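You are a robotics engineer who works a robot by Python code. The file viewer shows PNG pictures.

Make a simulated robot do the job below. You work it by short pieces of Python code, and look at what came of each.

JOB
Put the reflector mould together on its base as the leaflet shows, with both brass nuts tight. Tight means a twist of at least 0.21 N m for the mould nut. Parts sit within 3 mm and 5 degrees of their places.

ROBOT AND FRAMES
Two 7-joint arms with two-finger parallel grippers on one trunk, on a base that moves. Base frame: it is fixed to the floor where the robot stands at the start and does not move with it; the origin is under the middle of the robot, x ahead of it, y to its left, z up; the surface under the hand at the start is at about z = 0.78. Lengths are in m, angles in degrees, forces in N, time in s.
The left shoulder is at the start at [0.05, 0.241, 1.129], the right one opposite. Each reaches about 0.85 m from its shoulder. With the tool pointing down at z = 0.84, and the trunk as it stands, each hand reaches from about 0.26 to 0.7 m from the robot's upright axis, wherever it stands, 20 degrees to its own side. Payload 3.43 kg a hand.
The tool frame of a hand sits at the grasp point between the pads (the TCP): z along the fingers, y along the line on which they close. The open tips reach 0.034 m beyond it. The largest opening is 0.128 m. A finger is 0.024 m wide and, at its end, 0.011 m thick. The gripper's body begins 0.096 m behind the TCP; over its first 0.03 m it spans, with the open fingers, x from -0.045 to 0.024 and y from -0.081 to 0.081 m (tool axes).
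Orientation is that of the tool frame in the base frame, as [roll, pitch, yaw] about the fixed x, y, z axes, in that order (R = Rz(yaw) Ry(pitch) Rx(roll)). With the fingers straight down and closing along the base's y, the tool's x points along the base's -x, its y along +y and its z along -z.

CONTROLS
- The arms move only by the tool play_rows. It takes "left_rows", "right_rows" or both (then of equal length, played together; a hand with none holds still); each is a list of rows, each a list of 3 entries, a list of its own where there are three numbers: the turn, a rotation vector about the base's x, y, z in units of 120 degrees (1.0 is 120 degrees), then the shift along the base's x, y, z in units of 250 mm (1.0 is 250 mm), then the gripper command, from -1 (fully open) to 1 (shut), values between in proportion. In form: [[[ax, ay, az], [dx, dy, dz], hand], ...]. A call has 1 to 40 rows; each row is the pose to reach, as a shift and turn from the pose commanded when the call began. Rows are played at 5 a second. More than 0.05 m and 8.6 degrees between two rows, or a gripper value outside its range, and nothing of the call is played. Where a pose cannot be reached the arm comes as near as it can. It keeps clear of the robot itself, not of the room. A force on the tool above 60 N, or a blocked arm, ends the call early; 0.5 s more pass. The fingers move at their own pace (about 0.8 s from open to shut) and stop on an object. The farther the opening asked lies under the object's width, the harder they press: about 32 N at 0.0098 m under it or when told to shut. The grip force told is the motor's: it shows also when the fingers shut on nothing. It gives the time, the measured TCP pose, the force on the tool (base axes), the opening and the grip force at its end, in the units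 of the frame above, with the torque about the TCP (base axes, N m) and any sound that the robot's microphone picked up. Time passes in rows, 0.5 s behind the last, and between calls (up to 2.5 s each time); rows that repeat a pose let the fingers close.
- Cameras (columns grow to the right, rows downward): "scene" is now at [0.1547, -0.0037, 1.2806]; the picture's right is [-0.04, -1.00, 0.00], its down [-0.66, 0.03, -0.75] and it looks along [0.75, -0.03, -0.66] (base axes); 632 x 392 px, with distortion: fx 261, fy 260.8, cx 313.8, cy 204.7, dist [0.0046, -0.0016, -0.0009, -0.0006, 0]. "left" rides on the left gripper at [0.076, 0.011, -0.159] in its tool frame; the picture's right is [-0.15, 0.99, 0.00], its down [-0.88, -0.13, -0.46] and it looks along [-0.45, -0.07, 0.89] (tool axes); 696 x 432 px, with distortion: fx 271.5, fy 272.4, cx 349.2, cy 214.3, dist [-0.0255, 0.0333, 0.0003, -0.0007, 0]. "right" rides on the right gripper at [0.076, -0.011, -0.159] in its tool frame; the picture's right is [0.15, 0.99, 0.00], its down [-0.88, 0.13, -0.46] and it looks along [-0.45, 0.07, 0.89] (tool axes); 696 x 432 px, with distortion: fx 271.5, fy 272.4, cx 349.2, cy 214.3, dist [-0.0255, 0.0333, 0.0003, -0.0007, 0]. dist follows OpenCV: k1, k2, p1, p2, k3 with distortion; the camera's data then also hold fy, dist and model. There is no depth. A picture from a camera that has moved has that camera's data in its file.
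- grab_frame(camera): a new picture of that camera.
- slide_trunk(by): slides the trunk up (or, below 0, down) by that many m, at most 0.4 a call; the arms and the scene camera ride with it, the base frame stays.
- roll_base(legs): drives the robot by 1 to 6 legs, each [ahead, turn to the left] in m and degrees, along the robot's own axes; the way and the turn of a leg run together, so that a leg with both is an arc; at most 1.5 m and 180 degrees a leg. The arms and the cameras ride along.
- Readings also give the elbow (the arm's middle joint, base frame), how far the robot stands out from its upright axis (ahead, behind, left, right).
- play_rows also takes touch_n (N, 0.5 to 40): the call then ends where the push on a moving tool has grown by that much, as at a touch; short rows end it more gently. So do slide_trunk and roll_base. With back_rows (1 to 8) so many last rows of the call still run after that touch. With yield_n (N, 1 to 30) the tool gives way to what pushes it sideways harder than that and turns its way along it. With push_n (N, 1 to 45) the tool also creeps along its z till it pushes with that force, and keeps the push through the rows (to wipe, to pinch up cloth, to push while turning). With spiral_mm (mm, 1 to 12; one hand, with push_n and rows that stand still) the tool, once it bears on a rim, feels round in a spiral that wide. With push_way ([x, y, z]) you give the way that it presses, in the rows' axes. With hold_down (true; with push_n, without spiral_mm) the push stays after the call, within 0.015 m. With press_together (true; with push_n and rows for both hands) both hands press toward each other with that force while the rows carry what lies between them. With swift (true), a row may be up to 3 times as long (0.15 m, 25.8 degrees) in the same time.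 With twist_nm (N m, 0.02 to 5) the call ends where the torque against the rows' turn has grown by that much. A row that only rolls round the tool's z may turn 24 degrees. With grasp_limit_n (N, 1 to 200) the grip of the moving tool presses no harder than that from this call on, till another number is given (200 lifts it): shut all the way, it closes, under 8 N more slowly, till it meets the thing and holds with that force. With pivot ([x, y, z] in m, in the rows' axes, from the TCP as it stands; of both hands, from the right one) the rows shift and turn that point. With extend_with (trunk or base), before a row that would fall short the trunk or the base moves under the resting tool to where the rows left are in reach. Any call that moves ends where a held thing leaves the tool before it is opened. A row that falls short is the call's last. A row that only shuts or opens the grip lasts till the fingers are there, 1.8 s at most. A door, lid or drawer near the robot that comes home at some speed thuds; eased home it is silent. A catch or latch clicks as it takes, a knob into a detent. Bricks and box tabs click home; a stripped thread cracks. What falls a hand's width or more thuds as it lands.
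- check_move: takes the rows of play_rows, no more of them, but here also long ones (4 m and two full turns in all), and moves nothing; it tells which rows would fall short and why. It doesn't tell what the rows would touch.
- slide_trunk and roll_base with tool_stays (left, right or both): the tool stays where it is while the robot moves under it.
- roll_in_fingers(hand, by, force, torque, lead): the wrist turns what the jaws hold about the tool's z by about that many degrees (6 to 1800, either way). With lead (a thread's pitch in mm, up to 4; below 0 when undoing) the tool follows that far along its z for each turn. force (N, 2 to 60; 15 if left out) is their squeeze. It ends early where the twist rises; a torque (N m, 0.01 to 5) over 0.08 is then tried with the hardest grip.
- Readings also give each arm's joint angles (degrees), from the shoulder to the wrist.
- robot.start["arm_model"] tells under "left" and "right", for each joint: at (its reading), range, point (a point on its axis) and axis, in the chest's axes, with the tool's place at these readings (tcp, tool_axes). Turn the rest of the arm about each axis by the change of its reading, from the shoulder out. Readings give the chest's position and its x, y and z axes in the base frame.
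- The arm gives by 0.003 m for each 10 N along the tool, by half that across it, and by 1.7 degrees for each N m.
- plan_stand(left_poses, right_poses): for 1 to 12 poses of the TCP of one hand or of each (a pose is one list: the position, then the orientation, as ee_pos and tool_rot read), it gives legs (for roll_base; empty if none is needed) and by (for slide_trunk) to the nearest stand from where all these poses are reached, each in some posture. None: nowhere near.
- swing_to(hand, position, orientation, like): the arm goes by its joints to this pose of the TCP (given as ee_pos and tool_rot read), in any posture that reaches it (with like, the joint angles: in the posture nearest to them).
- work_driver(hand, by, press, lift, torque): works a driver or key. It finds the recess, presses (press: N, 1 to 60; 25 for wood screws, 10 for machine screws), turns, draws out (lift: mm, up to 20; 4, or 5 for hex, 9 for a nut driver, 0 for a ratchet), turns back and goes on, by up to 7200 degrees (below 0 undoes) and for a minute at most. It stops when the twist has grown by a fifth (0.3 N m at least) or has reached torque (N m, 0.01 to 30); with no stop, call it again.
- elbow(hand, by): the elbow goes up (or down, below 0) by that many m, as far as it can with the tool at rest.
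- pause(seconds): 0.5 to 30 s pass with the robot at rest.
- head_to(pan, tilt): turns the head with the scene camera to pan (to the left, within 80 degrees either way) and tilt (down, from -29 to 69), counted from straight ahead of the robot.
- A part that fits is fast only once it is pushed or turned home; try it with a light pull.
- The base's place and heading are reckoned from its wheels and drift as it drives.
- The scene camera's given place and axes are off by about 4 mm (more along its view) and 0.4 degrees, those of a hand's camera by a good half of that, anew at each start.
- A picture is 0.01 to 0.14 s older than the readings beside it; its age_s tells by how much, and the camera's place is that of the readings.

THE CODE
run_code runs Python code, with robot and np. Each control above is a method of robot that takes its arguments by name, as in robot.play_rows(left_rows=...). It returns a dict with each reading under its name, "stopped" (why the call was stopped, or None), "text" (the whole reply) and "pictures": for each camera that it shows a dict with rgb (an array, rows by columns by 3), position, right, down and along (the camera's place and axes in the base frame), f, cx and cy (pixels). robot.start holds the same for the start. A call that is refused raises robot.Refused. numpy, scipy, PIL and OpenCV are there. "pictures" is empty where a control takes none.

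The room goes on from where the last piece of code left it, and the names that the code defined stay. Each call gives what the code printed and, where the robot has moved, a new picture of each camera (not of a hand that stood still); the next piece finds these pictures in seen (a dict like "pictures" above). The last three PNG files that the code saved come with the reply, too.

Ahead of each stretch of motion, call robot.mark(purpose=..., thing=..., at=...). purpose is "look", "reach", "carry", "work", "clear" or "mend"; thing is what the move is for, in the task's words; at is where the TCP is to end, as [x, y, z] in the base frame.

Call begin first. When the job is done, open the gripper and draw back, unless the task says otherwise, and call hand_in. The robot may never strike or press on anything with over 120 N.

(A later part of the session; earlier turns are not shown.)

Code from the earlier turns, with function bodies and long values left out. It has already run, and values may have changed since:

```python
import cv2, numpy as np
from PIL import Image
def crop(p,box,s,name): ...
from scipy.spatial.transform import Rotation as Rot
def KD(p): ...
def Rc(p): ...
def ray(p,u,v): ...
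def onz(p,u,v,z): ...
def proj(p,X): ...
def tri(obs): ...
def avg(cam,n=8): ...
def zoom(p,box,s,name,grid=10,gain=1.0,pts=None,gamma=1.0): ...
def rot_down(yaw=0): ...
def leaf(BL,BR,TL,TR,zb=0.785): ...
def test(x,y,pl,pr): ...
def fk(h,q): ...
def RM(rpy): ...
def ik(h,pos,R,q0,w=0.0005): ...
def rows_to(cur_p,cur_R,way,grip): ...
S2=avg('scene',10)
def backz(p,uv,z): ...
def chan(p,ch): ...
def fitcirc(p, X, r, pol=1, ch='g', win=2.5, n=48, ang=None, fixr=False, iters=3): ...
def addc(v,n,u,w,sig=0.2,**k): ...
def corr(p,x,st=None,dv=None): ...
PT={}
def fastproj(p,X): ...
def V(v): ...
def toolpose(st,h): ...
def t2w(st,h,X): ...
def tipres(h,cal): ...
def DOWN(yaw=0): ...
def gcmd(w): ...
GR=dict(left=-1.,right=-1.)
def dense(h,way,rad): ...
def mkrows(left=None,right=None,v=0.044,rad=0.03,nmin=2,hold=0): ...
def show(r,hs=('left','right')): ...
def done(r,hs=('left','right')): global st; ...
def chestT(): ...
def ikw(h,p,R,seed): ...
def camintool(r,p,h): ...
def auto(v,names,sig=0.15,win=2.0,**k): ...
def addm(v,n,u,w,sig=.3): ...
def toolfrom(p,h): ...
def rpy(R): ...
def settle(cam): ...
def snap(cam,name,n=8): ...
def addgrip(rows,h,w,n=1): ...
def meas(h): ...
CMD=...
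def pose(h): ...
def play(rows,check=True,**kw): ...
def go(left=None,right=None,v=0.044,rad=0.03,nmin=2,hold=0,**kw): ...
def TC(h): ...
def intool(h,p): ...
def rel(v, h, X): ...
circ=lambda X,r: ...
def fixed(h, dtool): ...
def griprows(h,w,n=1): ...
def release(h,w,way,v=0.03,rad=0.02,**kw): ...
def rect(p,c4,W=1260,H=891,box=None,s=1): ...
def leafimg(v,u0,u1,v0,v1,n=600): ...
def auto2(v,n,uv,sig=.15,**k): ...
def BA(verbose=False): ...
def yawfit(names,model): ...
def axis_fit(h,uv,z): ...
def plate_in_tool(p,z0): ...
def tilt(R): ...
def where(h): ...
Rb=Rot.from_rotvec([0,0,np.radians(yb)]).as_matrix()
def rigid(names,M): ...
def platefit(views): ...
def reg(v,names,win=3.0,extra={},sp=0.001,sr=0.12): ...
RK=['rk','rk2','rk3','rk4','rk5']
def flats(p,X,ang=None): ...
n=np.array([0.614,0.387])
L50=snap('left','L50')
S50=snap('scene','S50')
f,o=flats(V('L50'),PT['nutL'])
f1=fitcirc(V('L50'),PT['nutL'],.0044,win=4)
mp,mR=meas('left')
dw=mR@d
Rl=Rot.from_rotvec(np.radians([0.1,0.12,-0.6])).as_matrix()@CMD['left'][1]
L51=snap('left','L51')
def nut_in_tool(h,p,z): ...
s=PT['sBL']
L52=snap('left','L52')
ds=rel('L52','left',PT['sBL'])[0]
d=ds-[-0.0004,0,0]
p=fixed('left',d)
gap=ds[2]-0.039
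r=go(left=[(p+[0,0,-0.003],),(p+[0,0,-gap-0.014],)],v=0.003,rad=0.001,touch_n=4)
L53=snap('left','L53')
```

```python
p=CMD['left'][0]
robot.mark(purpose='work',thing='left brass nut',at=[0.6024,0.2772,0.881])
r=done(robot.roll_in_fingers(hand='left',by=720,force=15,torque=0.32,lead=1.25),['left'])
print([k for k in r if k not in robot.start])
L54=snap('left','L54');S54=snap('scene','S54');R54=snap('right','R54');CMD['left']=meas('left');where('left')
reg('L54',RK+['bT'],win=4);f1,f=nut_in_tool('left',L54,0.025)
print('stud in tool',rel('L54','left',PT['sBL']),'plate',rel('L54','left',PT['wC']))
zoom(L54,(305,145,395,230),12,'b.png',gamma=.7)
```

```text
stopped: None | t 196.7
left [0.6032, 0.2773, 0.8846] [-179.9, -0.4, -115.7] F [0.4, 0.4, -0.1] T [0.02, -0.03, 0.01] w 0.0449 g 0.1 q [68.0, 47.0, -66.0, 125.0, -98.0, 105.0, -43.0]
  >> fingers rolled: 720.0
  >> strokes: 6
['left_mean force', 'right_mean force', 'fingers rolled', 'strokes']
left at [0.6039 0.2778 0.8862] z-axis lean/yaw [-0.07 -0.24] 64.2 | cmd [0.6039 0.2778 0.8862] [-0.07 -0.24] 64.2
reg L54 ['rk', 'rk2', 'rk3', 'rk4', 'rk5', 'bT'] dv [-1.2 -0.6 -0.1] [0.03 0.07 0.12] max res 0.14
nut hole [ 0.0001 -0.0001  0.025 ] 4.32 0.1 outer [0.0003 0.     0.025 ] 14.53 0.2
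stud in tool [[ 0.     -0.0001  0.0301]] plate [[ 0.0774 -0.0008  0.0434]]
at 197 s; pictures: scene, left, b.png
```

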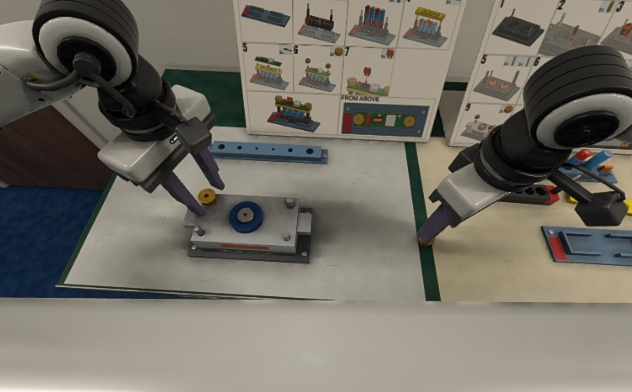

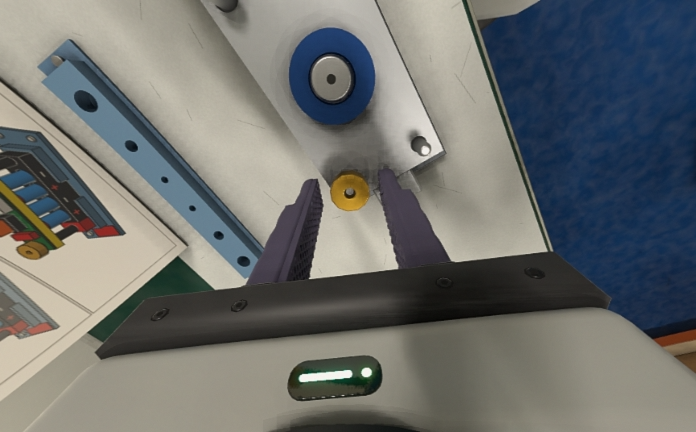

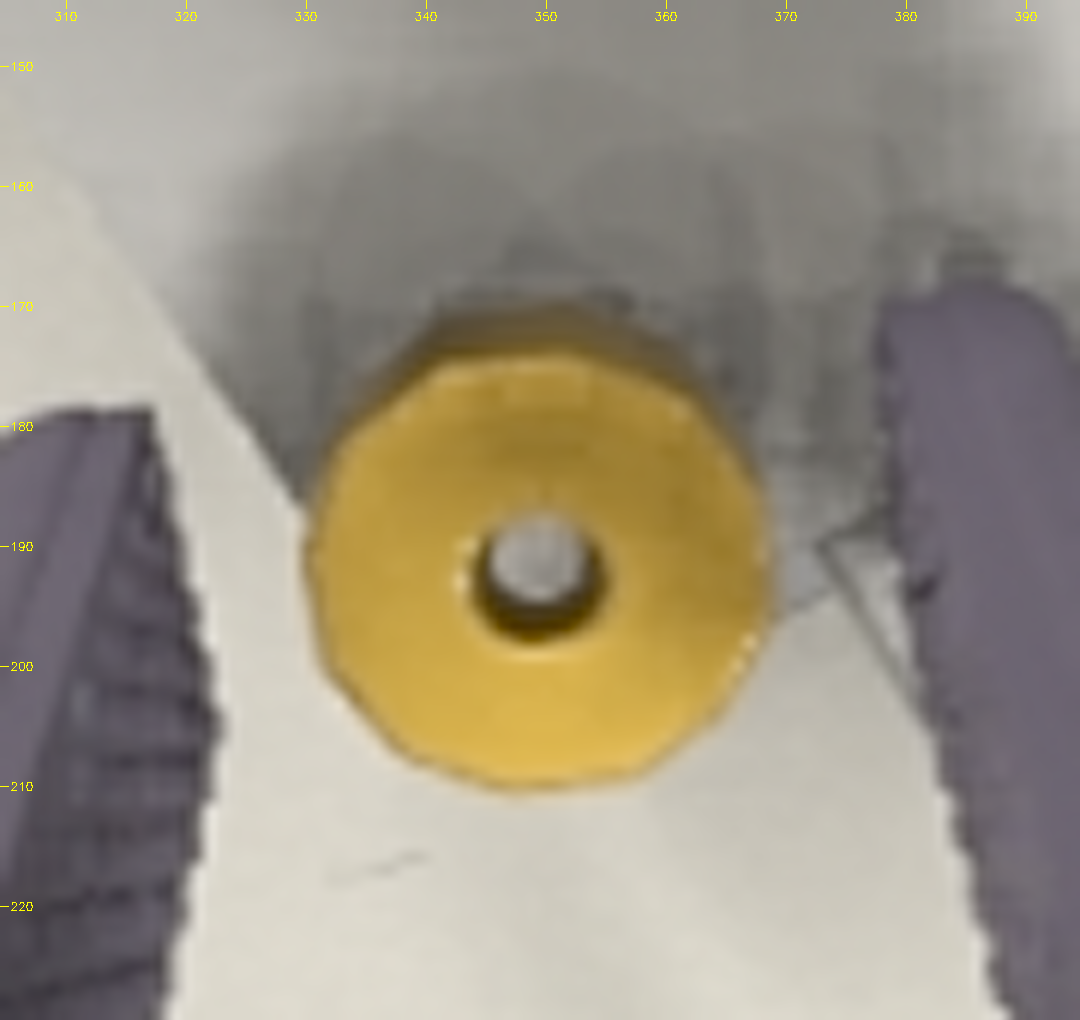

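```python
robot.mark(purpose='work',thing='left brass nut',at=[0.6024,0.2772,0.881])
r=done(robot.roll_in_fingers(hand='left',by=1800,force=15,torque=0.32,lead=1.25),['left'])
print(r['text'])
L55=snap('left','L55');S55=snap('scene','S55');CMD['left']=meas('left');where('left')
reg('L55',RK+['bT'],win=4);f1,f=nut_in_tool('left',L55,0.025)
print('stud in tool',rel('L55','left',PT['sBL']),'plate',rel('L55','left',PT['wC']))
zoom(L55,(305,145,395,230),12,'b.png',gamma=.7)
```

```text
stopped: the twist at the wrist rose to the torque asked for | t 253.6
left [0.6035, 0.279, 0.8829] [-179.7, -0.1, -134.1] F [-0.1, 0.3, 0.3] T [-0.01, 0.04, -0.03] w 0.0445 g 0.0 q [69.0, 48.0, -67.0, 125.0, -97.0, 104.0, -61.0]
  >> fingers rolled: 738.0
  >> strokes: 7
  >> stopped: the twist at the wrist rose to the torque asked for
clock: 253.6
left_ee_pos: [0.6035, 0.279, 0.8829]
left_tool_rot: [-179.7, -0.1, -134.1]
left_force: [-0.1, 0.3, 0.3]
left_mean force: [-0.27, 0.24, 0.04]
left_wrist_torque: [-0.01, 0.04, -0.03]
left_width: 0.0445
left_grip_force: 0.0
left_joint angles: [69.0, 47.7, -66.7, 125.2, -97.3, 103.7, -61.0]
left_elbow: [0.4964, 0.5508, 1.05]
right_ee_pos: [0.5608, -0.1175, 0.8648]
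right_tool_rot: [-179.8, -0.4, -150.2]
right_force: [-1.0, 0.7, -0.4]
right_mean force: [-0.01, 0.03, 0.17]
right_wrist_torque: [0.0, 0.01, 0.02]
right_width: 0.0496
right_grip_force: 0.0
right_joint angles: [96.0, 58.9, -101.2, 135.6, 87.9, -83.9, 47.2]
right_elbow: [0.4756, -0.4032, 1.1369]
trunk travel left (down, up): [-0.293, 0.108]
robot x, y, heading: [0.2455, 0.0924, 0.6]
stands out: [0.424, 0.28, 0.526, 0.558]
chest position: [0.2437, 0.0918, 1.1225]
chest axes: [[1.0, 0.0099, 0.0], [-0.0099, 1.0, 0.0], [0.0, 0.0, 1.0]]
head pan, tilt: [-0.1, 61.9]
fingers rolled: 738.0
strokes: 7
stopped: the twist at the wrist rose to the torque asked for
left at [0.6026 0.2775 0.8839] z-axis lean/yaw [-0.   -0.22] 45.93 | cmd [0.6026 0.2775 0.8839] [-0.   -0.22] 45.93
reg L55 ['rk', 'rk2', 'rk3', 'bT'] dv [0.1 0.  0.1] [ 0.01 -0.01  0.07] max res 0.1
nut hole [ 0.0009 -0.0001  0.025 ] 4.3 0.1 outer [ 0.001 -0.     0.025] 14.55 0.21
stud in tool [[ 0.0005 -0.0001  0.0281]] plate [[ 0.0738 -0.025   0.0413]]
at 254 s; pictures: scene, left, b.png
```

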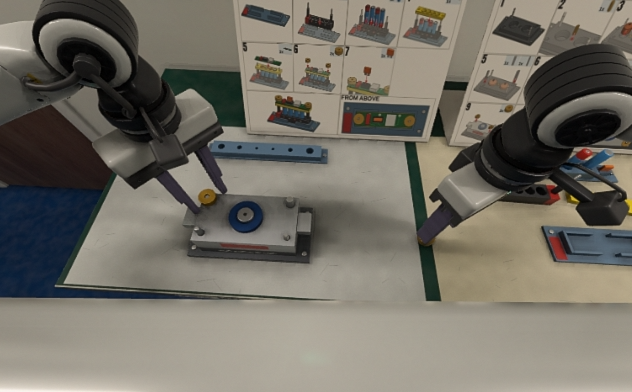

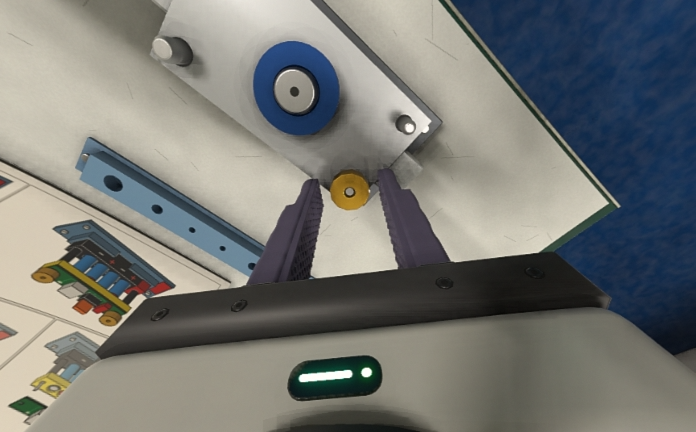

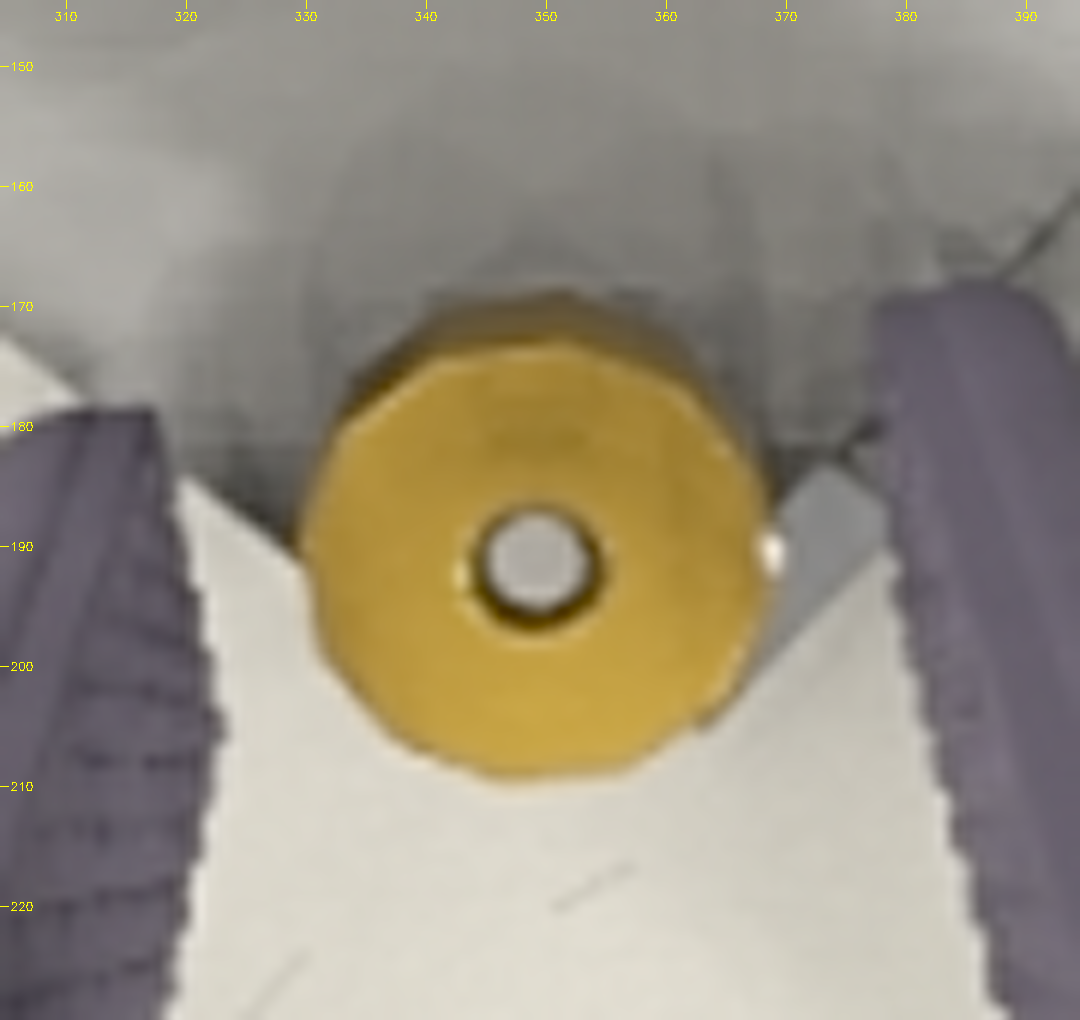

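```python
GR['left']=gcmd(0.0445);p=CMD['left'][0]
robot.mark(purpose='clear',thing='left brass nut',at=[0.65,0.47,0.94])
r=go(left=[([p[0],p[1],0.93],),([0.65,0.47,0.94],DOWN(0),0.128)],v=0.04,rad=0.025)
L56=snap('left','L56');S56=snap('scene','S56');R56=snap('right','R56');where('left');where('right')
reg('L56',RK+['bT'],win=3);reg('S56',['rk','rk4','rk5','bT'],extra={})
reg('S55',['rk','rk4','rk5','bT'])
X0=PT['sBL']+[0,0,0.002]
ob=[(V(v),*fitcirc(V(v),X0,.0145,pol=-1,ch=[1,0.3,-1.3],win=2,n=96,ang=a)['uv']) for v,a in(('L55',None),('L56',None),('S56',None))]
X,res=tri(ob);print('nut top - plate top',X-[*PT['sBL'][:2],PT['wC'][2]],res)
p=V('L56');u=proj(p,X0)[0]
zoom(p,(u[0]-30,u[1]-30,u[0]+45,u[1]+30),16,'a.png',gamma=.9,pts=np.r_[proj(p,circ([*PT['sBL'][:2],PT['wC'][2]],.0147)),proj(p,circ([*PT['sBL'][:2],PT['wC'][2]+.015],.0147))])
```

```text
stopped: None | t 256.1
left [0.6526, 0.4709, 0.9387] [179.9, -0.2, 179.8] F [-0.3, -0.6, 0.2] T [-0.02, -0.01, 0.0] w 0.128 g 0.1 q [77.0, 72.0, -64.0, 108.0, -90.0, 104.0, -145.0]
  >> left joints allow a turn about the tool's z of: [20.0, -310.0]
left at [0.6516 0.4712 0.9406] z-axis lean/yaw [-0.19  0.09] -0.17 | cmd [0.65 0.47 0.94] [ 0. -0.] -0.0
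right at [ 0.5606 -0.1161  0.8663] z-axis lean/yaw [-0.23 -0.23] 29.91 | cmd [ 0.5604 -0.1165  0.865 ] [-0.  0.] 30.0
reg L56 ['rk', 'rk2', 'bT'] dv [-0.4 -0.4  1.5] [-0.05  0.15  0.13] max res 0.12
reg S56 ['rk', 'rk4', 'rk5', 'bT'] dv [ 0.5  0.4 -0.1] [-0.01  0.04 -0.02] max res 0.16
reg S55 ['rk', 'rk4', 'rk5', 'bT'] dv [ 0.5  0.2 -0.1] [-0.01  0.02  0.  ] max res 0.11
nut top - plate top [-0.0004 -0.0003  0.0155] [array([ 0. , -0.2]), array([0.1, 0. ]), array([-0. , -0.1])]
at 256 s; pictures: scene, left, a.png
```

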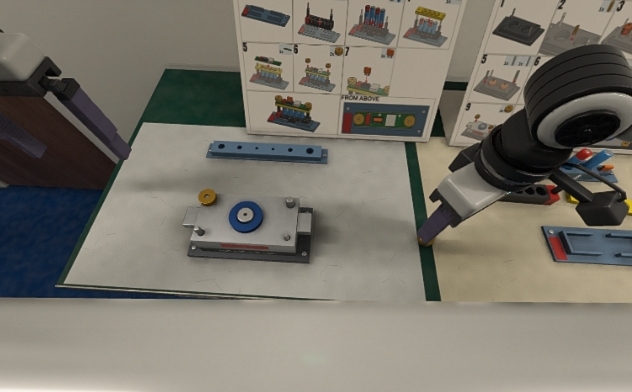

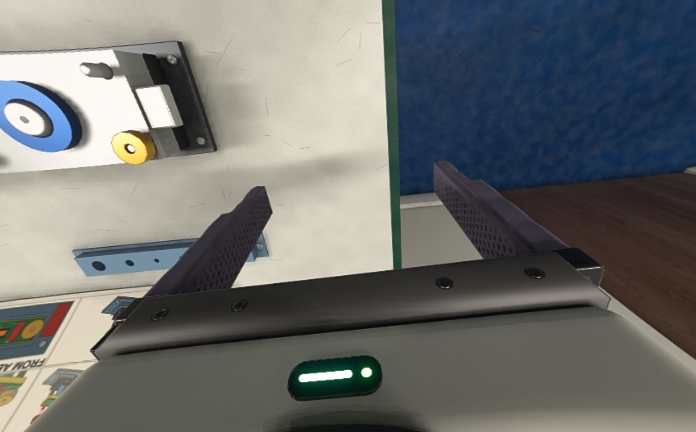

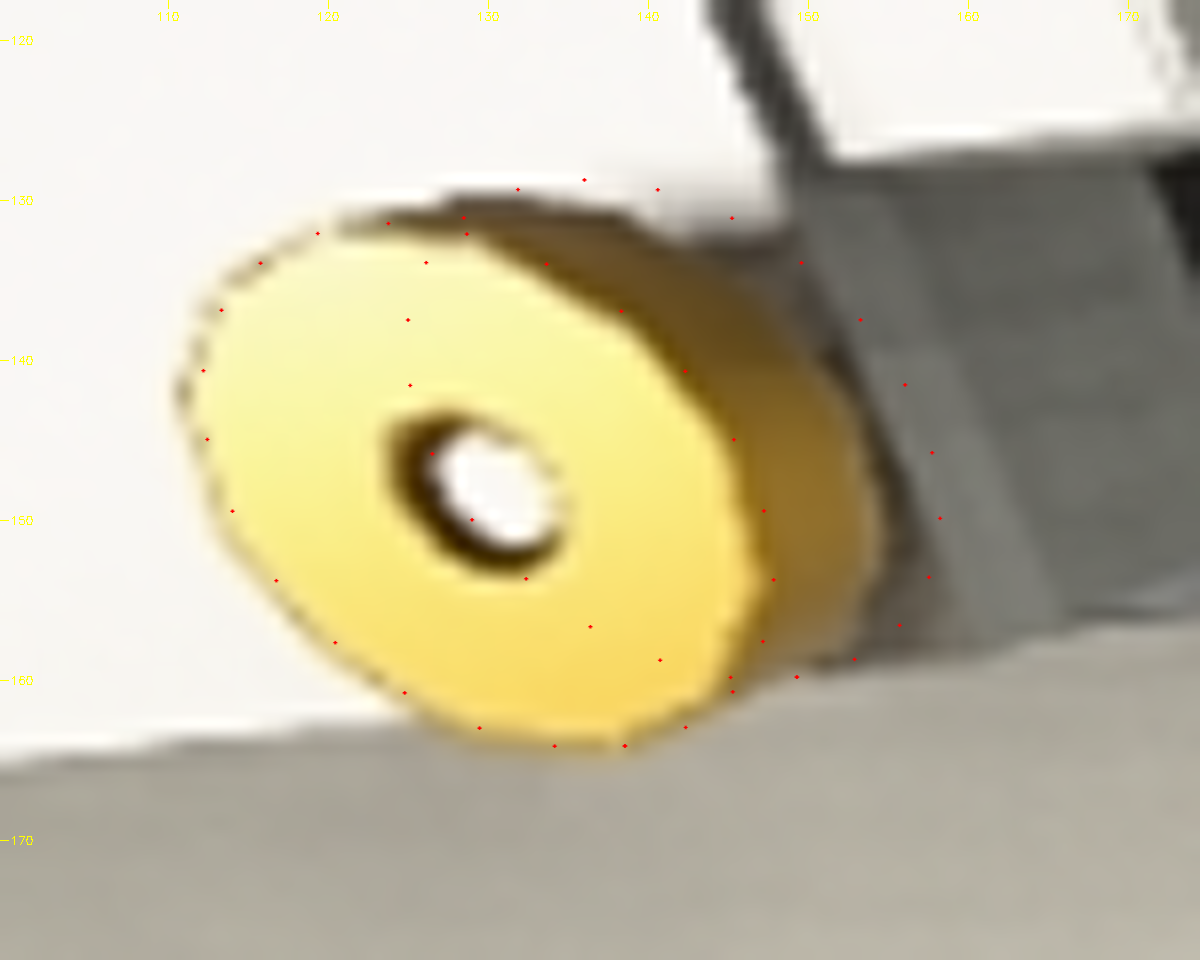

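```python
from scipy.ndimage import gaussian_filter
def warp(v,x0,x1,y0,y1,z,res=0.0005):
    p=V(v);X,Y=np.meshgrid(np.arange(x0,x1,res),np.arange(y0,y1,res));uv=fastproj(p,np.c_[X.ravel(),Y.ravel(),np.full(X.size,z)]).reshape(*X.shape,2).astype(np.float32)
    g=cv2.remap(p['flt'].mean(2).astype(np.float32),uv[...,0],uv[...,1],cv2.INTER_CUBIC);return gaussian_filter(g,1)-gaussian_filter(g,5)
for va,vb,box in(('L26','L36',(0.50,0.59,0.36,0.46)),('L27','L11',(0.52,0.59,0.36,0.46)),('L7','L11',(0.52,0.59,0.36,0.46)),('L4','L11',(0.65,0.72,0.2,0.33)),('R13','L5',(0.66,0.73,0.1,0.25))):
    zs=np.arange(0.774,0.787,0.0002);cc=[np.corrcoef(warp(va,*box,z).ravel(),warp(vb,*box,z).ravel())[0,1] for z in zs];print(va,vb,'table z',zs[int(np.argmax(cc))].round(4),np.max(cc).round(2))
ob=[(V(v),*fitcirc(V(v),PT['nutL'],.0145,pol=-1,ch=[1,0.3,-1.3],win=2,n=96)['uv']) for v in('L26','L36','L11','L7','L4')];print('nut top on table',*tri(ob))
# plate thickness from its end face in L41
p=V('L41');cor=PT['wC']+Rb@[0.045,0.084,0];print('corner top',proj(p,cor),[(T_,proj(p,cor-[0,0,T_])[0].round(1)) for T_ in(.031,.032,.033,.034)])
cor=PT['wC']+Rb@[-0.045,0.084,0];print('corner top',proj(p,cor),[(T_,proj(p,cor-[0,0,T_])[0].round(1)) for T_ in(.031,.032,.033,.034)])
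p=V('R15');u=proj(p,PT['nutR'])[0];n=PT['nutR']
a=zoom(p,(u[0]-28,u[1]-22,u[0]+28,u[1]+22),12,None,gamma=.6,pts=proj(p,circ([n[0],n[1],0.7803],.0147)))
p=V('L49');u=proj(p,PT['nutR'])[0]
b=zoom(p,(0,u[1]-22,56,u[1]+22),12,None,gamma=.6,pts=proj(p,circ([n[0],n[1],0.7803],.0147)))
Image.fromarray(np.hstack([a[:520],b[:520]])).save('a.png')
```

```text
L26 L36 table z 0.78 0.08
L27 L11 table z 0.78 0.04
L7 L11 table z 0.78 0.05
L4 L11 table z 0.7802 0.77
R13 L5 table z 0.7808 0.8
nut top on table [0.614  0.3867 0.7943] [array([-0.2, -0.2]), array([-0.1,  0. ]), array([-0.1, -0.1]), array([-0.3, -0.2]), array([0.6, 0.3])]
corner top [[183.4749 161.0308]] [(0.031, array([199.2, 153. ])), (0.032, array([199.6, 152.8])), (0.033, array([200.1, 152.5])), (0.034, array([200.5, 152.3]))]
corner top [[135.8594  53.7744]] [(0.031, array([160.2,  56.8])), (0.032, array([160.8,  56.9])), (0.033, array([161.5,  56.9])), (0.034, array([162.2,  57. ]))]
at 256 s; pictures: a.png
```

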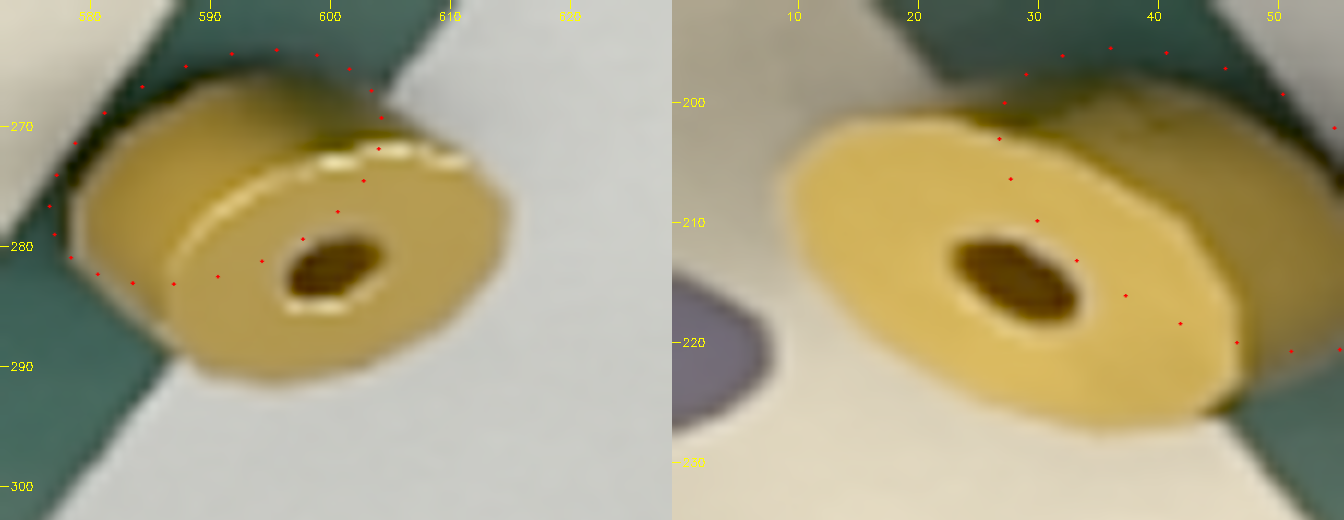

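```python
f,o=flats(V('R56'),PT['nutR']);d=rel('R56','right',f['X'])[0];print(d)
mp,mR=meas('right');dw=mR@d
p=CMD['right'][0]+[dw[0],dw[1],dw[2]+0.025]
Rr=Rot.from_rotvec(np.radians([0.12,-0.12,0])).as_matrix()@DOWN(27.1)
robot.mark(purpose='reach',thing='right brass nut',at=list(p))
r=play(addgrip(mkrows(right=[(p,Rr,0.04)],v=0.018,hold=1),'right',0))
assert 0.025<r['right_width']<0.031
R57=snap('right','R57');where('right');nut_in_tool('right',R57,0.025)
s=PT['sFR']
robot.mark(purpose='carry',thing='right brass nut',at=[s[0],s[1],0.902])
r=go(right=[([p[0],p[1],0.915],),([s[0],s[1],0.92],DOWN(87)),([s[0],s[1],0.902],)],rad=0.025,v=0.04)
R58=snap('right','R58');where('right');nut_in_tool('right',R58,0.025)
zoom(R58,(200,120,480,300),5,'a.png',gamma=.9,pts=proj(V('R58'),[PT[n] for n in('gFL','gBR','sBL','sFR','bT','scBR','scFR')]))
```

```text
r 14.74 X [ 0.5606 -0.1155  0.7951] flat normal dirs {8: (np.float64(0.02), -1.6), 10: (np.float64(0.01), -1.1), 12: (np.float64(0.12), -3.3), 14: (np.float64(0.02), -0.9), 16: (np.float64(0.0), 10.9)}
[-0.0007  0.0006  0.0712]
stopped: None | t 258.2
right [0.5605, -0.1162, 0.8181] [180.0, -0.1, -152.9] F [0.4, 0.3, 0.0] T [0.01, 0.02, 0.01] w 0.0281 g 32.5 q [89.0, 58.0, -105.0, 134.0, 79.0, -79.0, 50.0]
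  >> right joints allow a turn about the tool's z of: [120.0, -220.0]
right at [ 0.5618 -0.1161  0.8187] z-axis lean/yaw [-0.13 -0.07] 27.22 | cmd [ 0.5605 -0.1159  0.8188] [0.12 0.12] 27.1
nut hole [-0.0005 -0.0002  0.025 ] 4.21 0.13 outer [-0.0002 -0.0003  0.025 ] 14.74 0.37
stopped: None | t 261.4
right [0.5353, 0.1367, 0.9025] [180.0, -0.6, -93.1] F [0.3, 0.5, 0.4] T [0.02, 0.01, -0.04] w 0.0281 g 32.1 q [98.0, 5.0, -93.0, 112.0, 97.0, -86.0, 20.0]
  >> right joints allow a turn about the tool's z of: [150.0, -190.0]
right at [0.5336 0.1389 0.9013] z-axis lean/yaw [-0.11 -0.63] 86.97 | cmd [0.5348 0.1377 0.902 ] [-0.  0.] 87.0
nut hole [-0.0003 -0.0002  0.025 ] 4.75 0.23 outer [-0.0005 -0.0003  0.025 ] 14.99 0.3
at 261 s; pictures: scene, right, a.png
```

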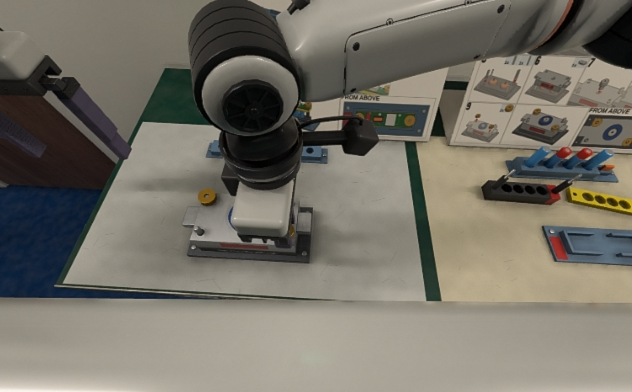

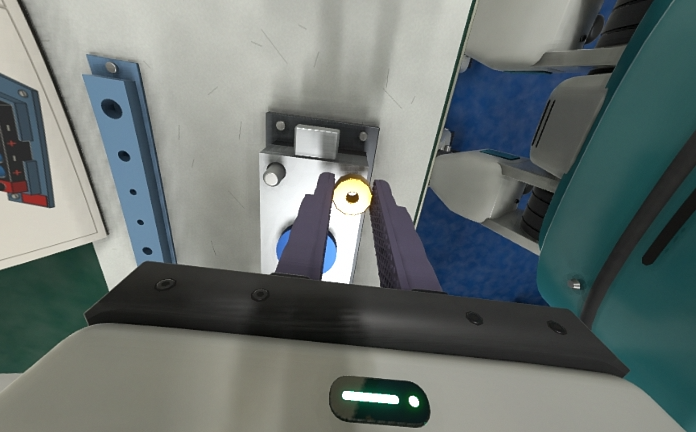

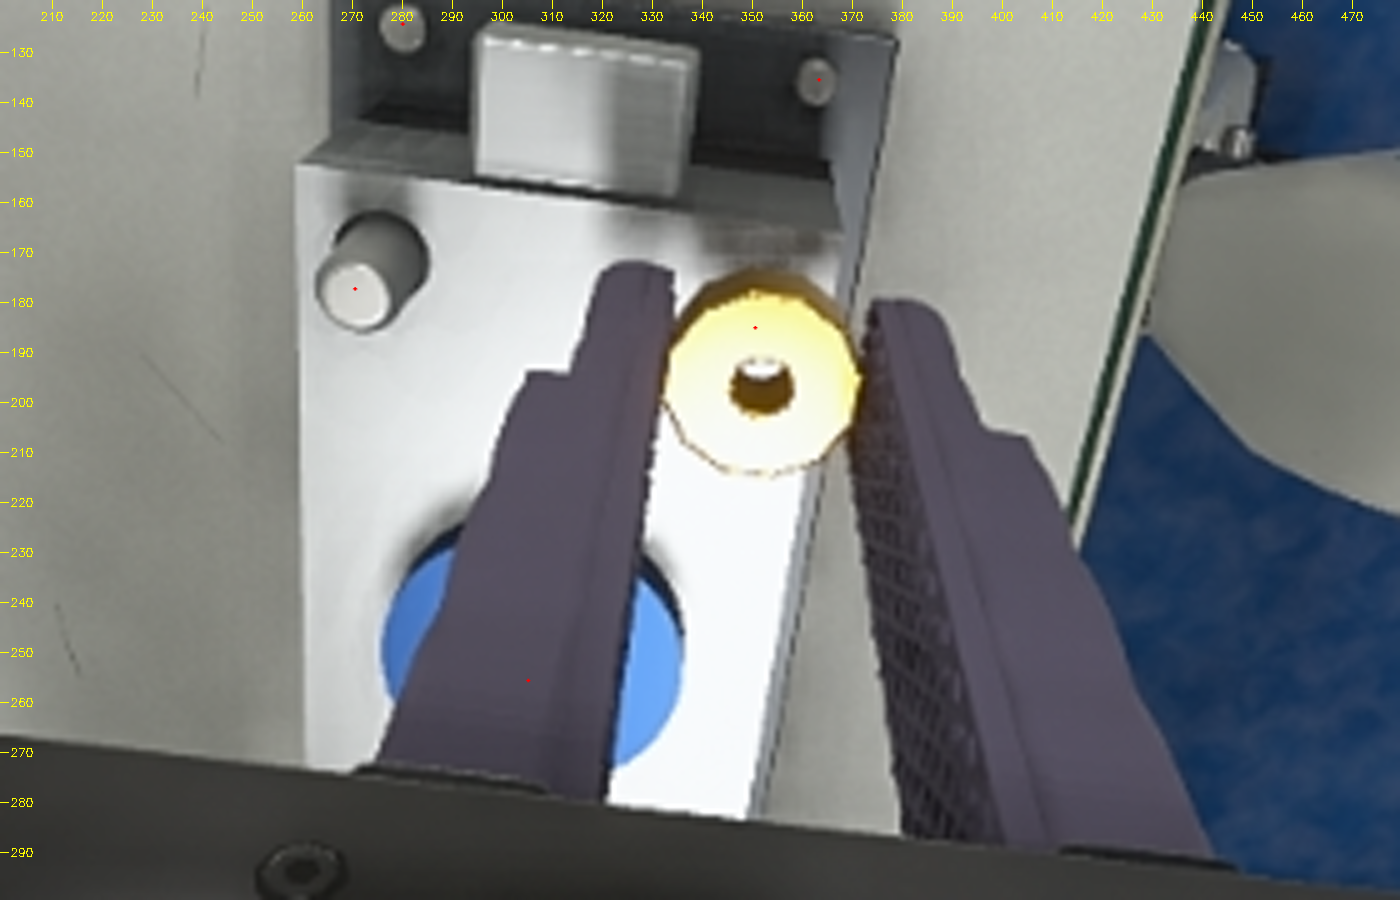

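```python
reg('R58',RK[:4],extra=dict(scBR=(280.2,125.2),scFR=(362.9,136.0),gBR=(270.7,178.8)))
ds=rel('R58','right',PT['sFR'])[0];print('stud in tool',ds)
mp,mR=meas('right');nb=np.array([0.0,-0.0002,0.039])
w=mR@(ds-nb);rv=np.radians([0.35,-0.05,0]);w2=np.cross(rv,mR@nb);print(w,w2)
p=CMD['right'][0]+[w[0]-w2[0],w[1]-w2[1],0];Rr=Rot.from_rotvec(rv).as_matrix()@CMD['right'][1];gap=ds[2]-0.039
robot.mark(purpose='carry',thing='right brass nut',at=list(p+[0,0,-gap-0.006]))
r=go(right=[(p+[0,0,-0.003],Rr),(p+[0,0,-gap-0.014],)],v=0.003,rad=0.001,touch_n=4)
if r['stopped']: CMD['right']=(np.r_[p[:2],CMD['right'][0][2]],Rr)
R59=snap('right','R59');where('right');reg('R59',RK[:4],win=4);nut_in_tool('right',R59,0.0245)
print('stud in tool',rel('R59','right',PT['sFR']),'plate',rel('R59','right',[*PT['sFR'][:2],PT['wC'][2]]))
zoom(R59,(315,155,390,225),14,'b.png',gamma=1.0)
```

```text
reg R58 ['scBR', 'scFR', 'gBR', 'rk', 'rk2', 'rk3', 'rk4'] dv [-0.5 -1.6  1. ] [ 0.13 -0.07 -0.01] max res 0.65
stud in tool [-0.0005 -0.0015  0.0472]
[ 0.0013  0.0003 -0.0082] [ 0.      0.0002 -0.    ]
stopped: stopped in row 9 (right hand): the force on the tool changed by as much as was asked; the commanded pose now lies on the row's line, as far along as the tool got | t 263.7
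right [0.5344, 0.1364, 0.8877] [179.9, 0.0, -93.2] F [-0.7, 0.2, 0.0] T [0.04, 0.03, -0.01] w 0.0281 g 31.8 q [96.0, 5.0, -94.0, 112.0, 94.0, -84.0, 20.0]
  >> right joints allow a turn about the tool's z of: [150.0, -190.0]
  >> stopped in row 9 (right hand): the force on the tool changed by as much as was asked; the commanded pose now lies on the row's line, as far along as the tool got
right at [0.5344 0.1375 0.8881] z-axis lean/yaw [-0.12 -0.13] 86.93 | cmd [0.5361 0.1377 0.8881] [0.05 0.35] 87.0
reg R59 ['rk', 'rk2', 'rk3', 'rk4'] dv [0.1 0.1 0.2] [ 0.02 -0.01  0.01] max res 0.15
nut hole [-0.0001 -0.0002  0.0245] 4.71 0.21 outer [-0.0003 -0.0003  0.0245] 14.92 0.27
stud in tool [[-0.0001 -0.0004  0.033 ]] plate [[-0.0001 -0.0004  0.0453]]
at 264 s; pictures: scene, right, b.png
```

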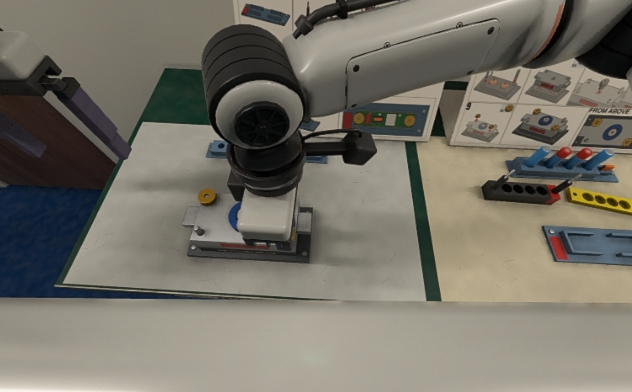

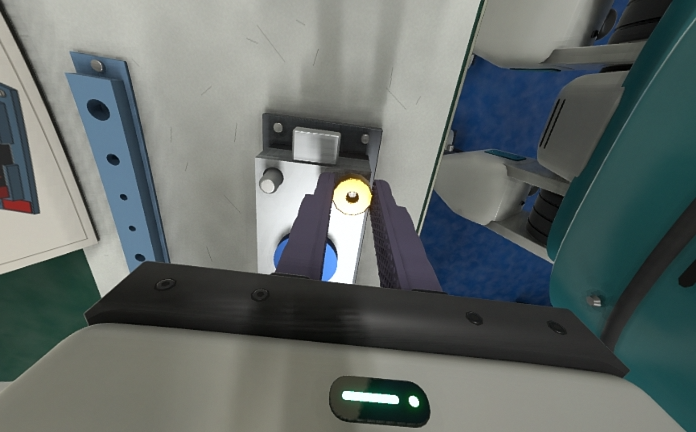

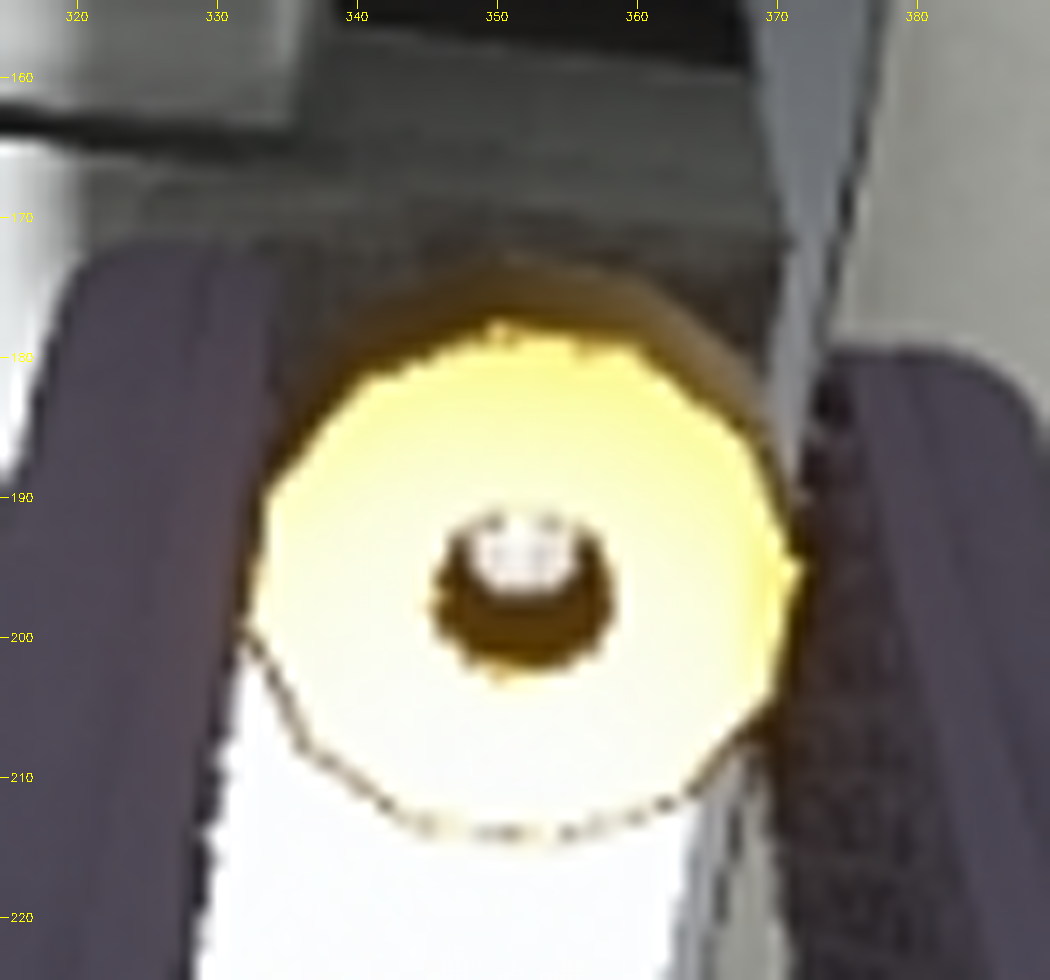

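```python
robot.mark(purpose='work',thing='right brass nut',at=[0.5348,0.1377,0.883])
r=done(robot.roll_in_fingers(hand='right',by=1800,force=15,torque=0.32,lead=1.25),['right'])
R60=snap('right','R60');S60=snap('scene','S60');L60=snap('left','L60');CMD['right']=meas('right');where('right')
reg('R60',RK+['bT'],win=4);f1,f=nut_in_tool('right',R60,0.025)
print('stud in tool',rel('R60','right',PT['sFR']),'plate',rel('R60','right',[*PT['sFR'][:2],PT['wC'][2]]))
zoom(R60,(305,145,395,230),12,'b.png',gamma=.9)
```

```text
stopped: None | t 322.4
right [0.535, 0.138, 0.8833] [-179.6, 0.1, 136.4] F [-0.1, 0.6, -0.5] T [0.03, 0.03, 0.01] w 0.0445 g 0.1 q [69.0, 2.0, -74.0, 112.0, 76.0, -112.0, 148.0]
  >> fingers rolled: 1030.0
  >> strokes: 7
right at [0.5358 0.1363 0.8832] z-axis lean/yaw [-0.32 -0.32] -43.61 | cmd [0.5358 0.1363 0.8832] [-0.32 -0.32] -43.61
reg R60 ['rk2', 'rk3', 'rk4', 'rk5', 'bT'] dv [0.3 1.1 0.7] [ 0.05 -0.04  0.01] max res 0.08
nut hole [ 0.0008 -0.0003  0.025 ] 4.25 0.11 outer [ 0.0009 -0.0003  0.025 ] 14.74 0.16
stud in tool [[ 0.0011 -0.0008  0.0287]] plate [[ 0.0011 -0.0007  0.041 ]]
at 322 s; pictures: scene, right, b.png
```

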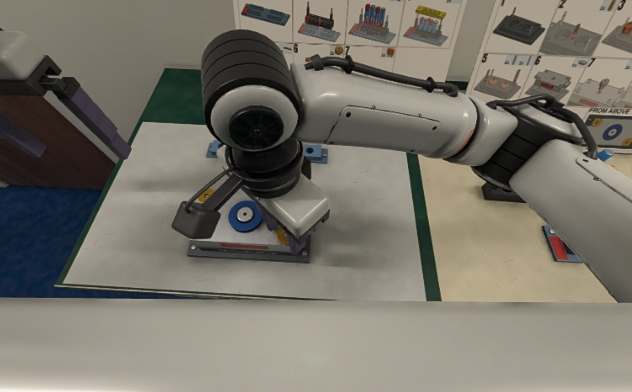

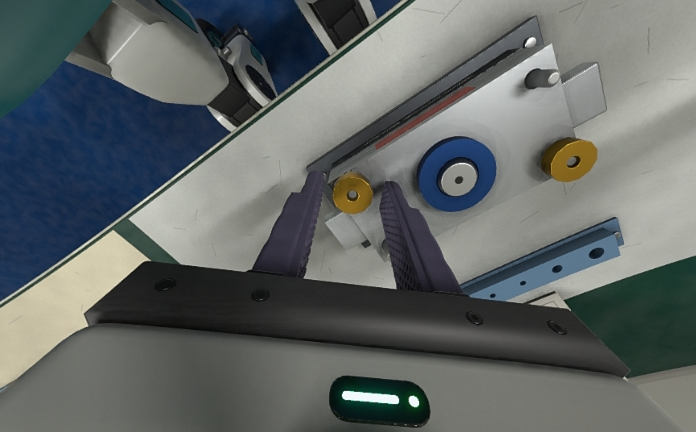

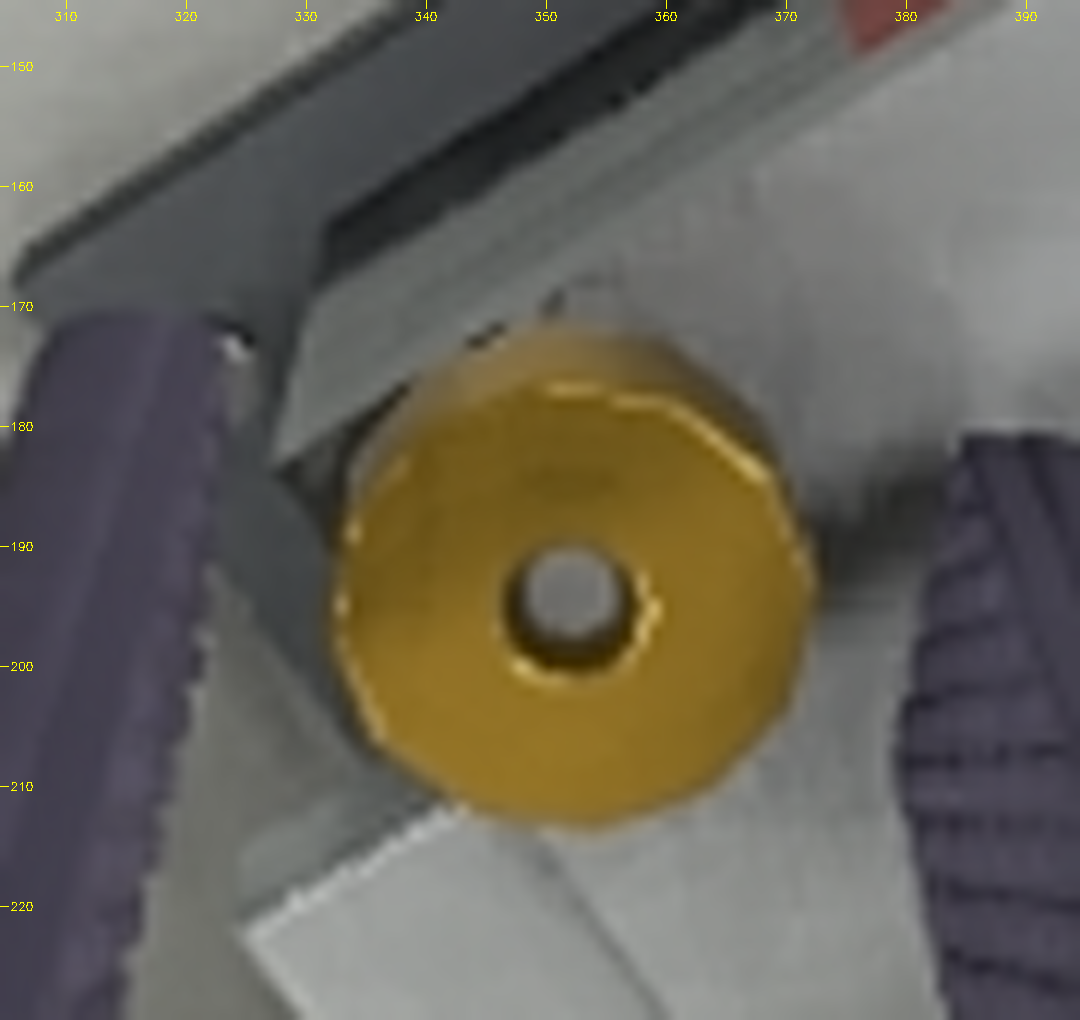

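```python
robot.mark(purpose='work',thing='right brass nut',at=[0.5348,0.1377,0.882])
r=done(robot.roll_in_fingers(hand='right',by=900,force=15,torque=0.32,lead=1.25),['right'])
R61=snap('right','R61');S61=snap('scene','S61');L61=snap('left','L61');CMD['right']=meas('right');where('right')
f1,f=nut_in_tool('right',R61,0.025)
zoom(R61,(305,145,395,230),12,'b.png',gamma=.9)
```

```text
stopped: the twist at the wrist rose to the torque asked for | t 366.1
right [0.5355, 0.1392, 0.8823] [179.9, -0.6, -141.0] F [-0.6, 0.3, 0.5] T [-0.01, -0.02, 0.0] w 0.0442 g 0.0 q [71.0, 3.0, -76.0, 111.0, 77.0, -109.0, 66.0]
  >> fingers rolled: 452.0
  >> strokes: 5
  >> stopped: the twist at the wrist rose to the torque asked for
right at [0.535  0.1389 0.8826] z-axis lean/yaw [-0.63 -0.33] 39.03 | cmd [0.535  0.1389 0.8826] [-0.63 -0.33] 39.03
nut hole [ 0.001  -0.0002  0.025 ] 4.4 0.13 outer [ 0.0011 -0.0002  0.025 ] 14.69 0.2
at 366 s; pictures: scene, right, b.png
```

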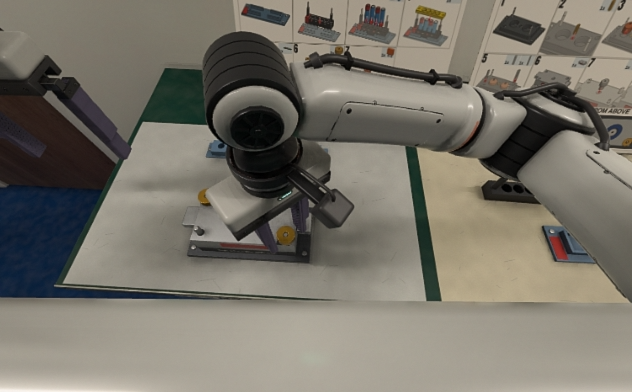

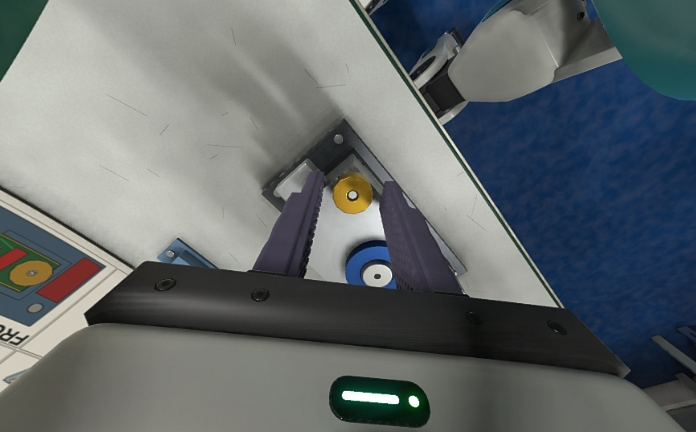

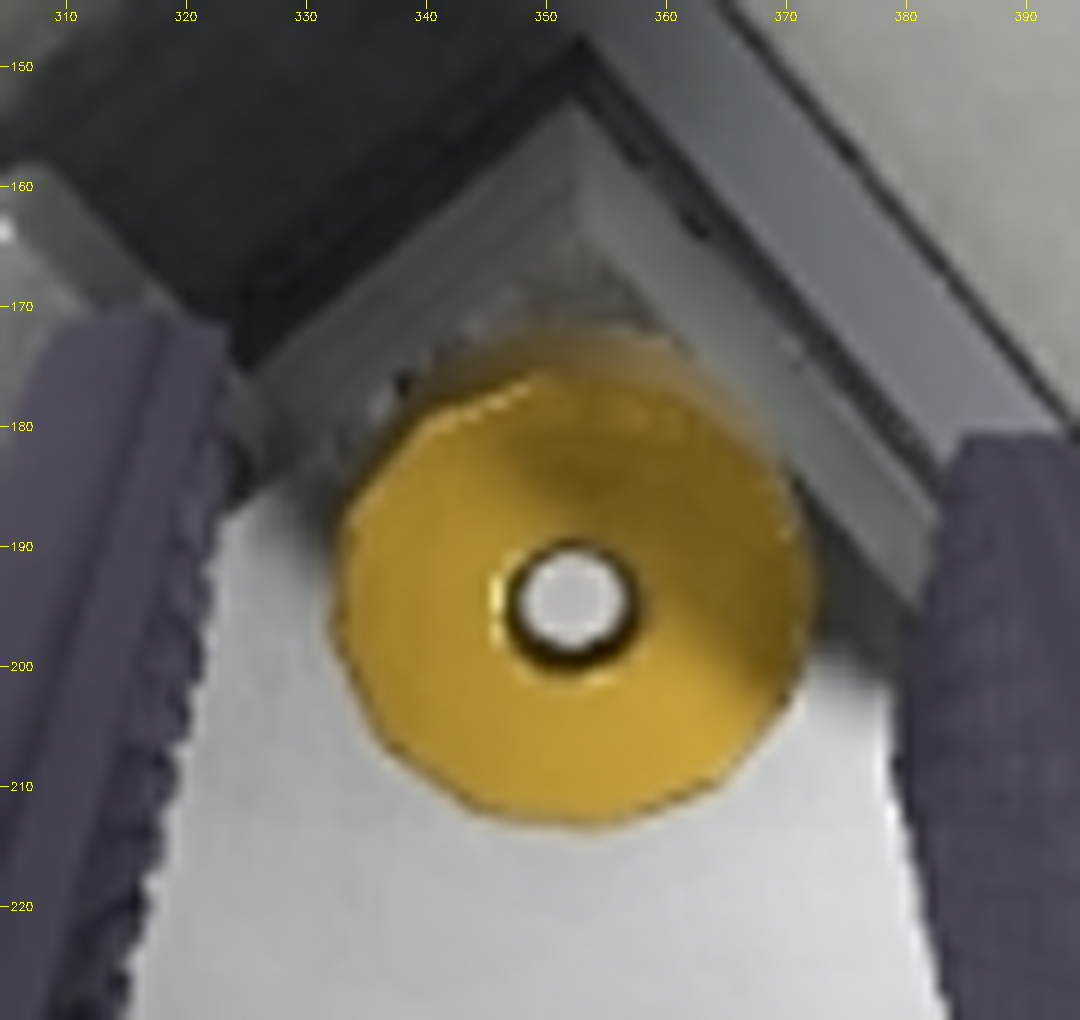

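```python
GR['right']=gcmd(0.0442);p=CMD['right'][0]
robot.mark(purpose='clear',thing='right brass nut',at=[0.56,-0.08,0.96])
r=go(right=[([p[0],p[1],0.935],),([0.56,-0.08,0.96],DOWN(10),0.128)],v=0.04,rad=0.025)
R62=snap('right','R62');S62=snap('scene','S62');L62=snap('left','L62');where('right');where('left')
reg('S62',['rk','rk4','rk5','bT']);reg('L62',['rk','rk2','bT']);reg('R62',['rk','bT'],win=4)
for n,vs in(('sBL',('S62','L62','R60')),('sFR',('S62','R62'))):
    X0=np.r_[PT[n][:2],0.8575]
    ob=[(V(v),*fitcirc(V(v),X0,.0145,pol=-1,ch=[1,0.3,-1.3],win=2,n=96)['uv']) for v in vs];X,res=tri(ob);print(n,'nut top - plate top',X-[*PT[n][:2],PT['wC'][2]],res)
ob=[(V(v),*fitcirc(V(v),PT['wC']+[0,0,.010],.028,pol=-1,ch=[-1,0,1],win=2,n=96)['uv']) for v in('S62','R60','L55')];X,res=tri(ob);print('ring top',X-PT['wC'],res)
zoom(S62,(170,175,330,275),8,'a.png',gamma=.75)
zoom(R62,(440,130,696,330),5,'b.png',gamma=.8)
Image.fromarray(np.vstack([cv2.resize(S2['rgb'][:300],None,fx=2,fy=2),cv2.resize(S62['rgb'][:300],None,fx=2,fy=2)])).save('c.png')
```

```text
stopped: None | t 368.4
right [0.5599, -0.0812, 0.9578] [179.8, 0.3, -169.8] F [0.9, -0.5, 0.1] T [0.01, 0.01, 0.03] w 0.128 g 0.1 q [91.0, 50.0, -75.0, 133.0, 102.0, -101.0, 74.0]
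  >> right joints allow a turn about the tool's z of: [100.0, -250.0]
right at [ 0.5611 -0.0818  0.9588] z-axis lean/yaw [0.11 0.18] 10.25 | cmd [ 0.56 -0.08  0.96] [0. 0.] 10.0
left at [0.6511 0.4702 0.9412] z-axis lean/yaw [-0.17  0.17] -0.28 | cmd [0.65 0.47 0.94] [ 0. -0.] -0.0
reg S62 ['rk', 'rk4', 'rk5', 'bT'] dv [0.5 0.2 0. ] [-0.02  0.04 -0.01] max res 0.17
reg L62 ['rk', 'rk2', 'bT'] dv [ 0.  -0.4  1.1] [-0.02  0.19  0.24] max res 0.14
reg R62 ['bT'] dv [-0.   0.3  0.4] [ 0.05 -0.01  0.01] max res 0.01
sBL nut top - plate top [-0.0002 -0.0003  0.0154] [array([-0.1, -0.1]), array([-0.,  0.]), array([-0.4, -0.2])]
sFR nut top - plate top [-0.0005 -0.0001  0.0156] [array([-0.1, -0.3]), array([ 0.1, -0.4])]
ring top [0.     0.0003 0.01  ] [array([-0.1, -0.2]), array([-0.4, -0.3]), array([0., 0.])]
at 368 s; pictures: scene, right, a.png, b.png, c.png
```

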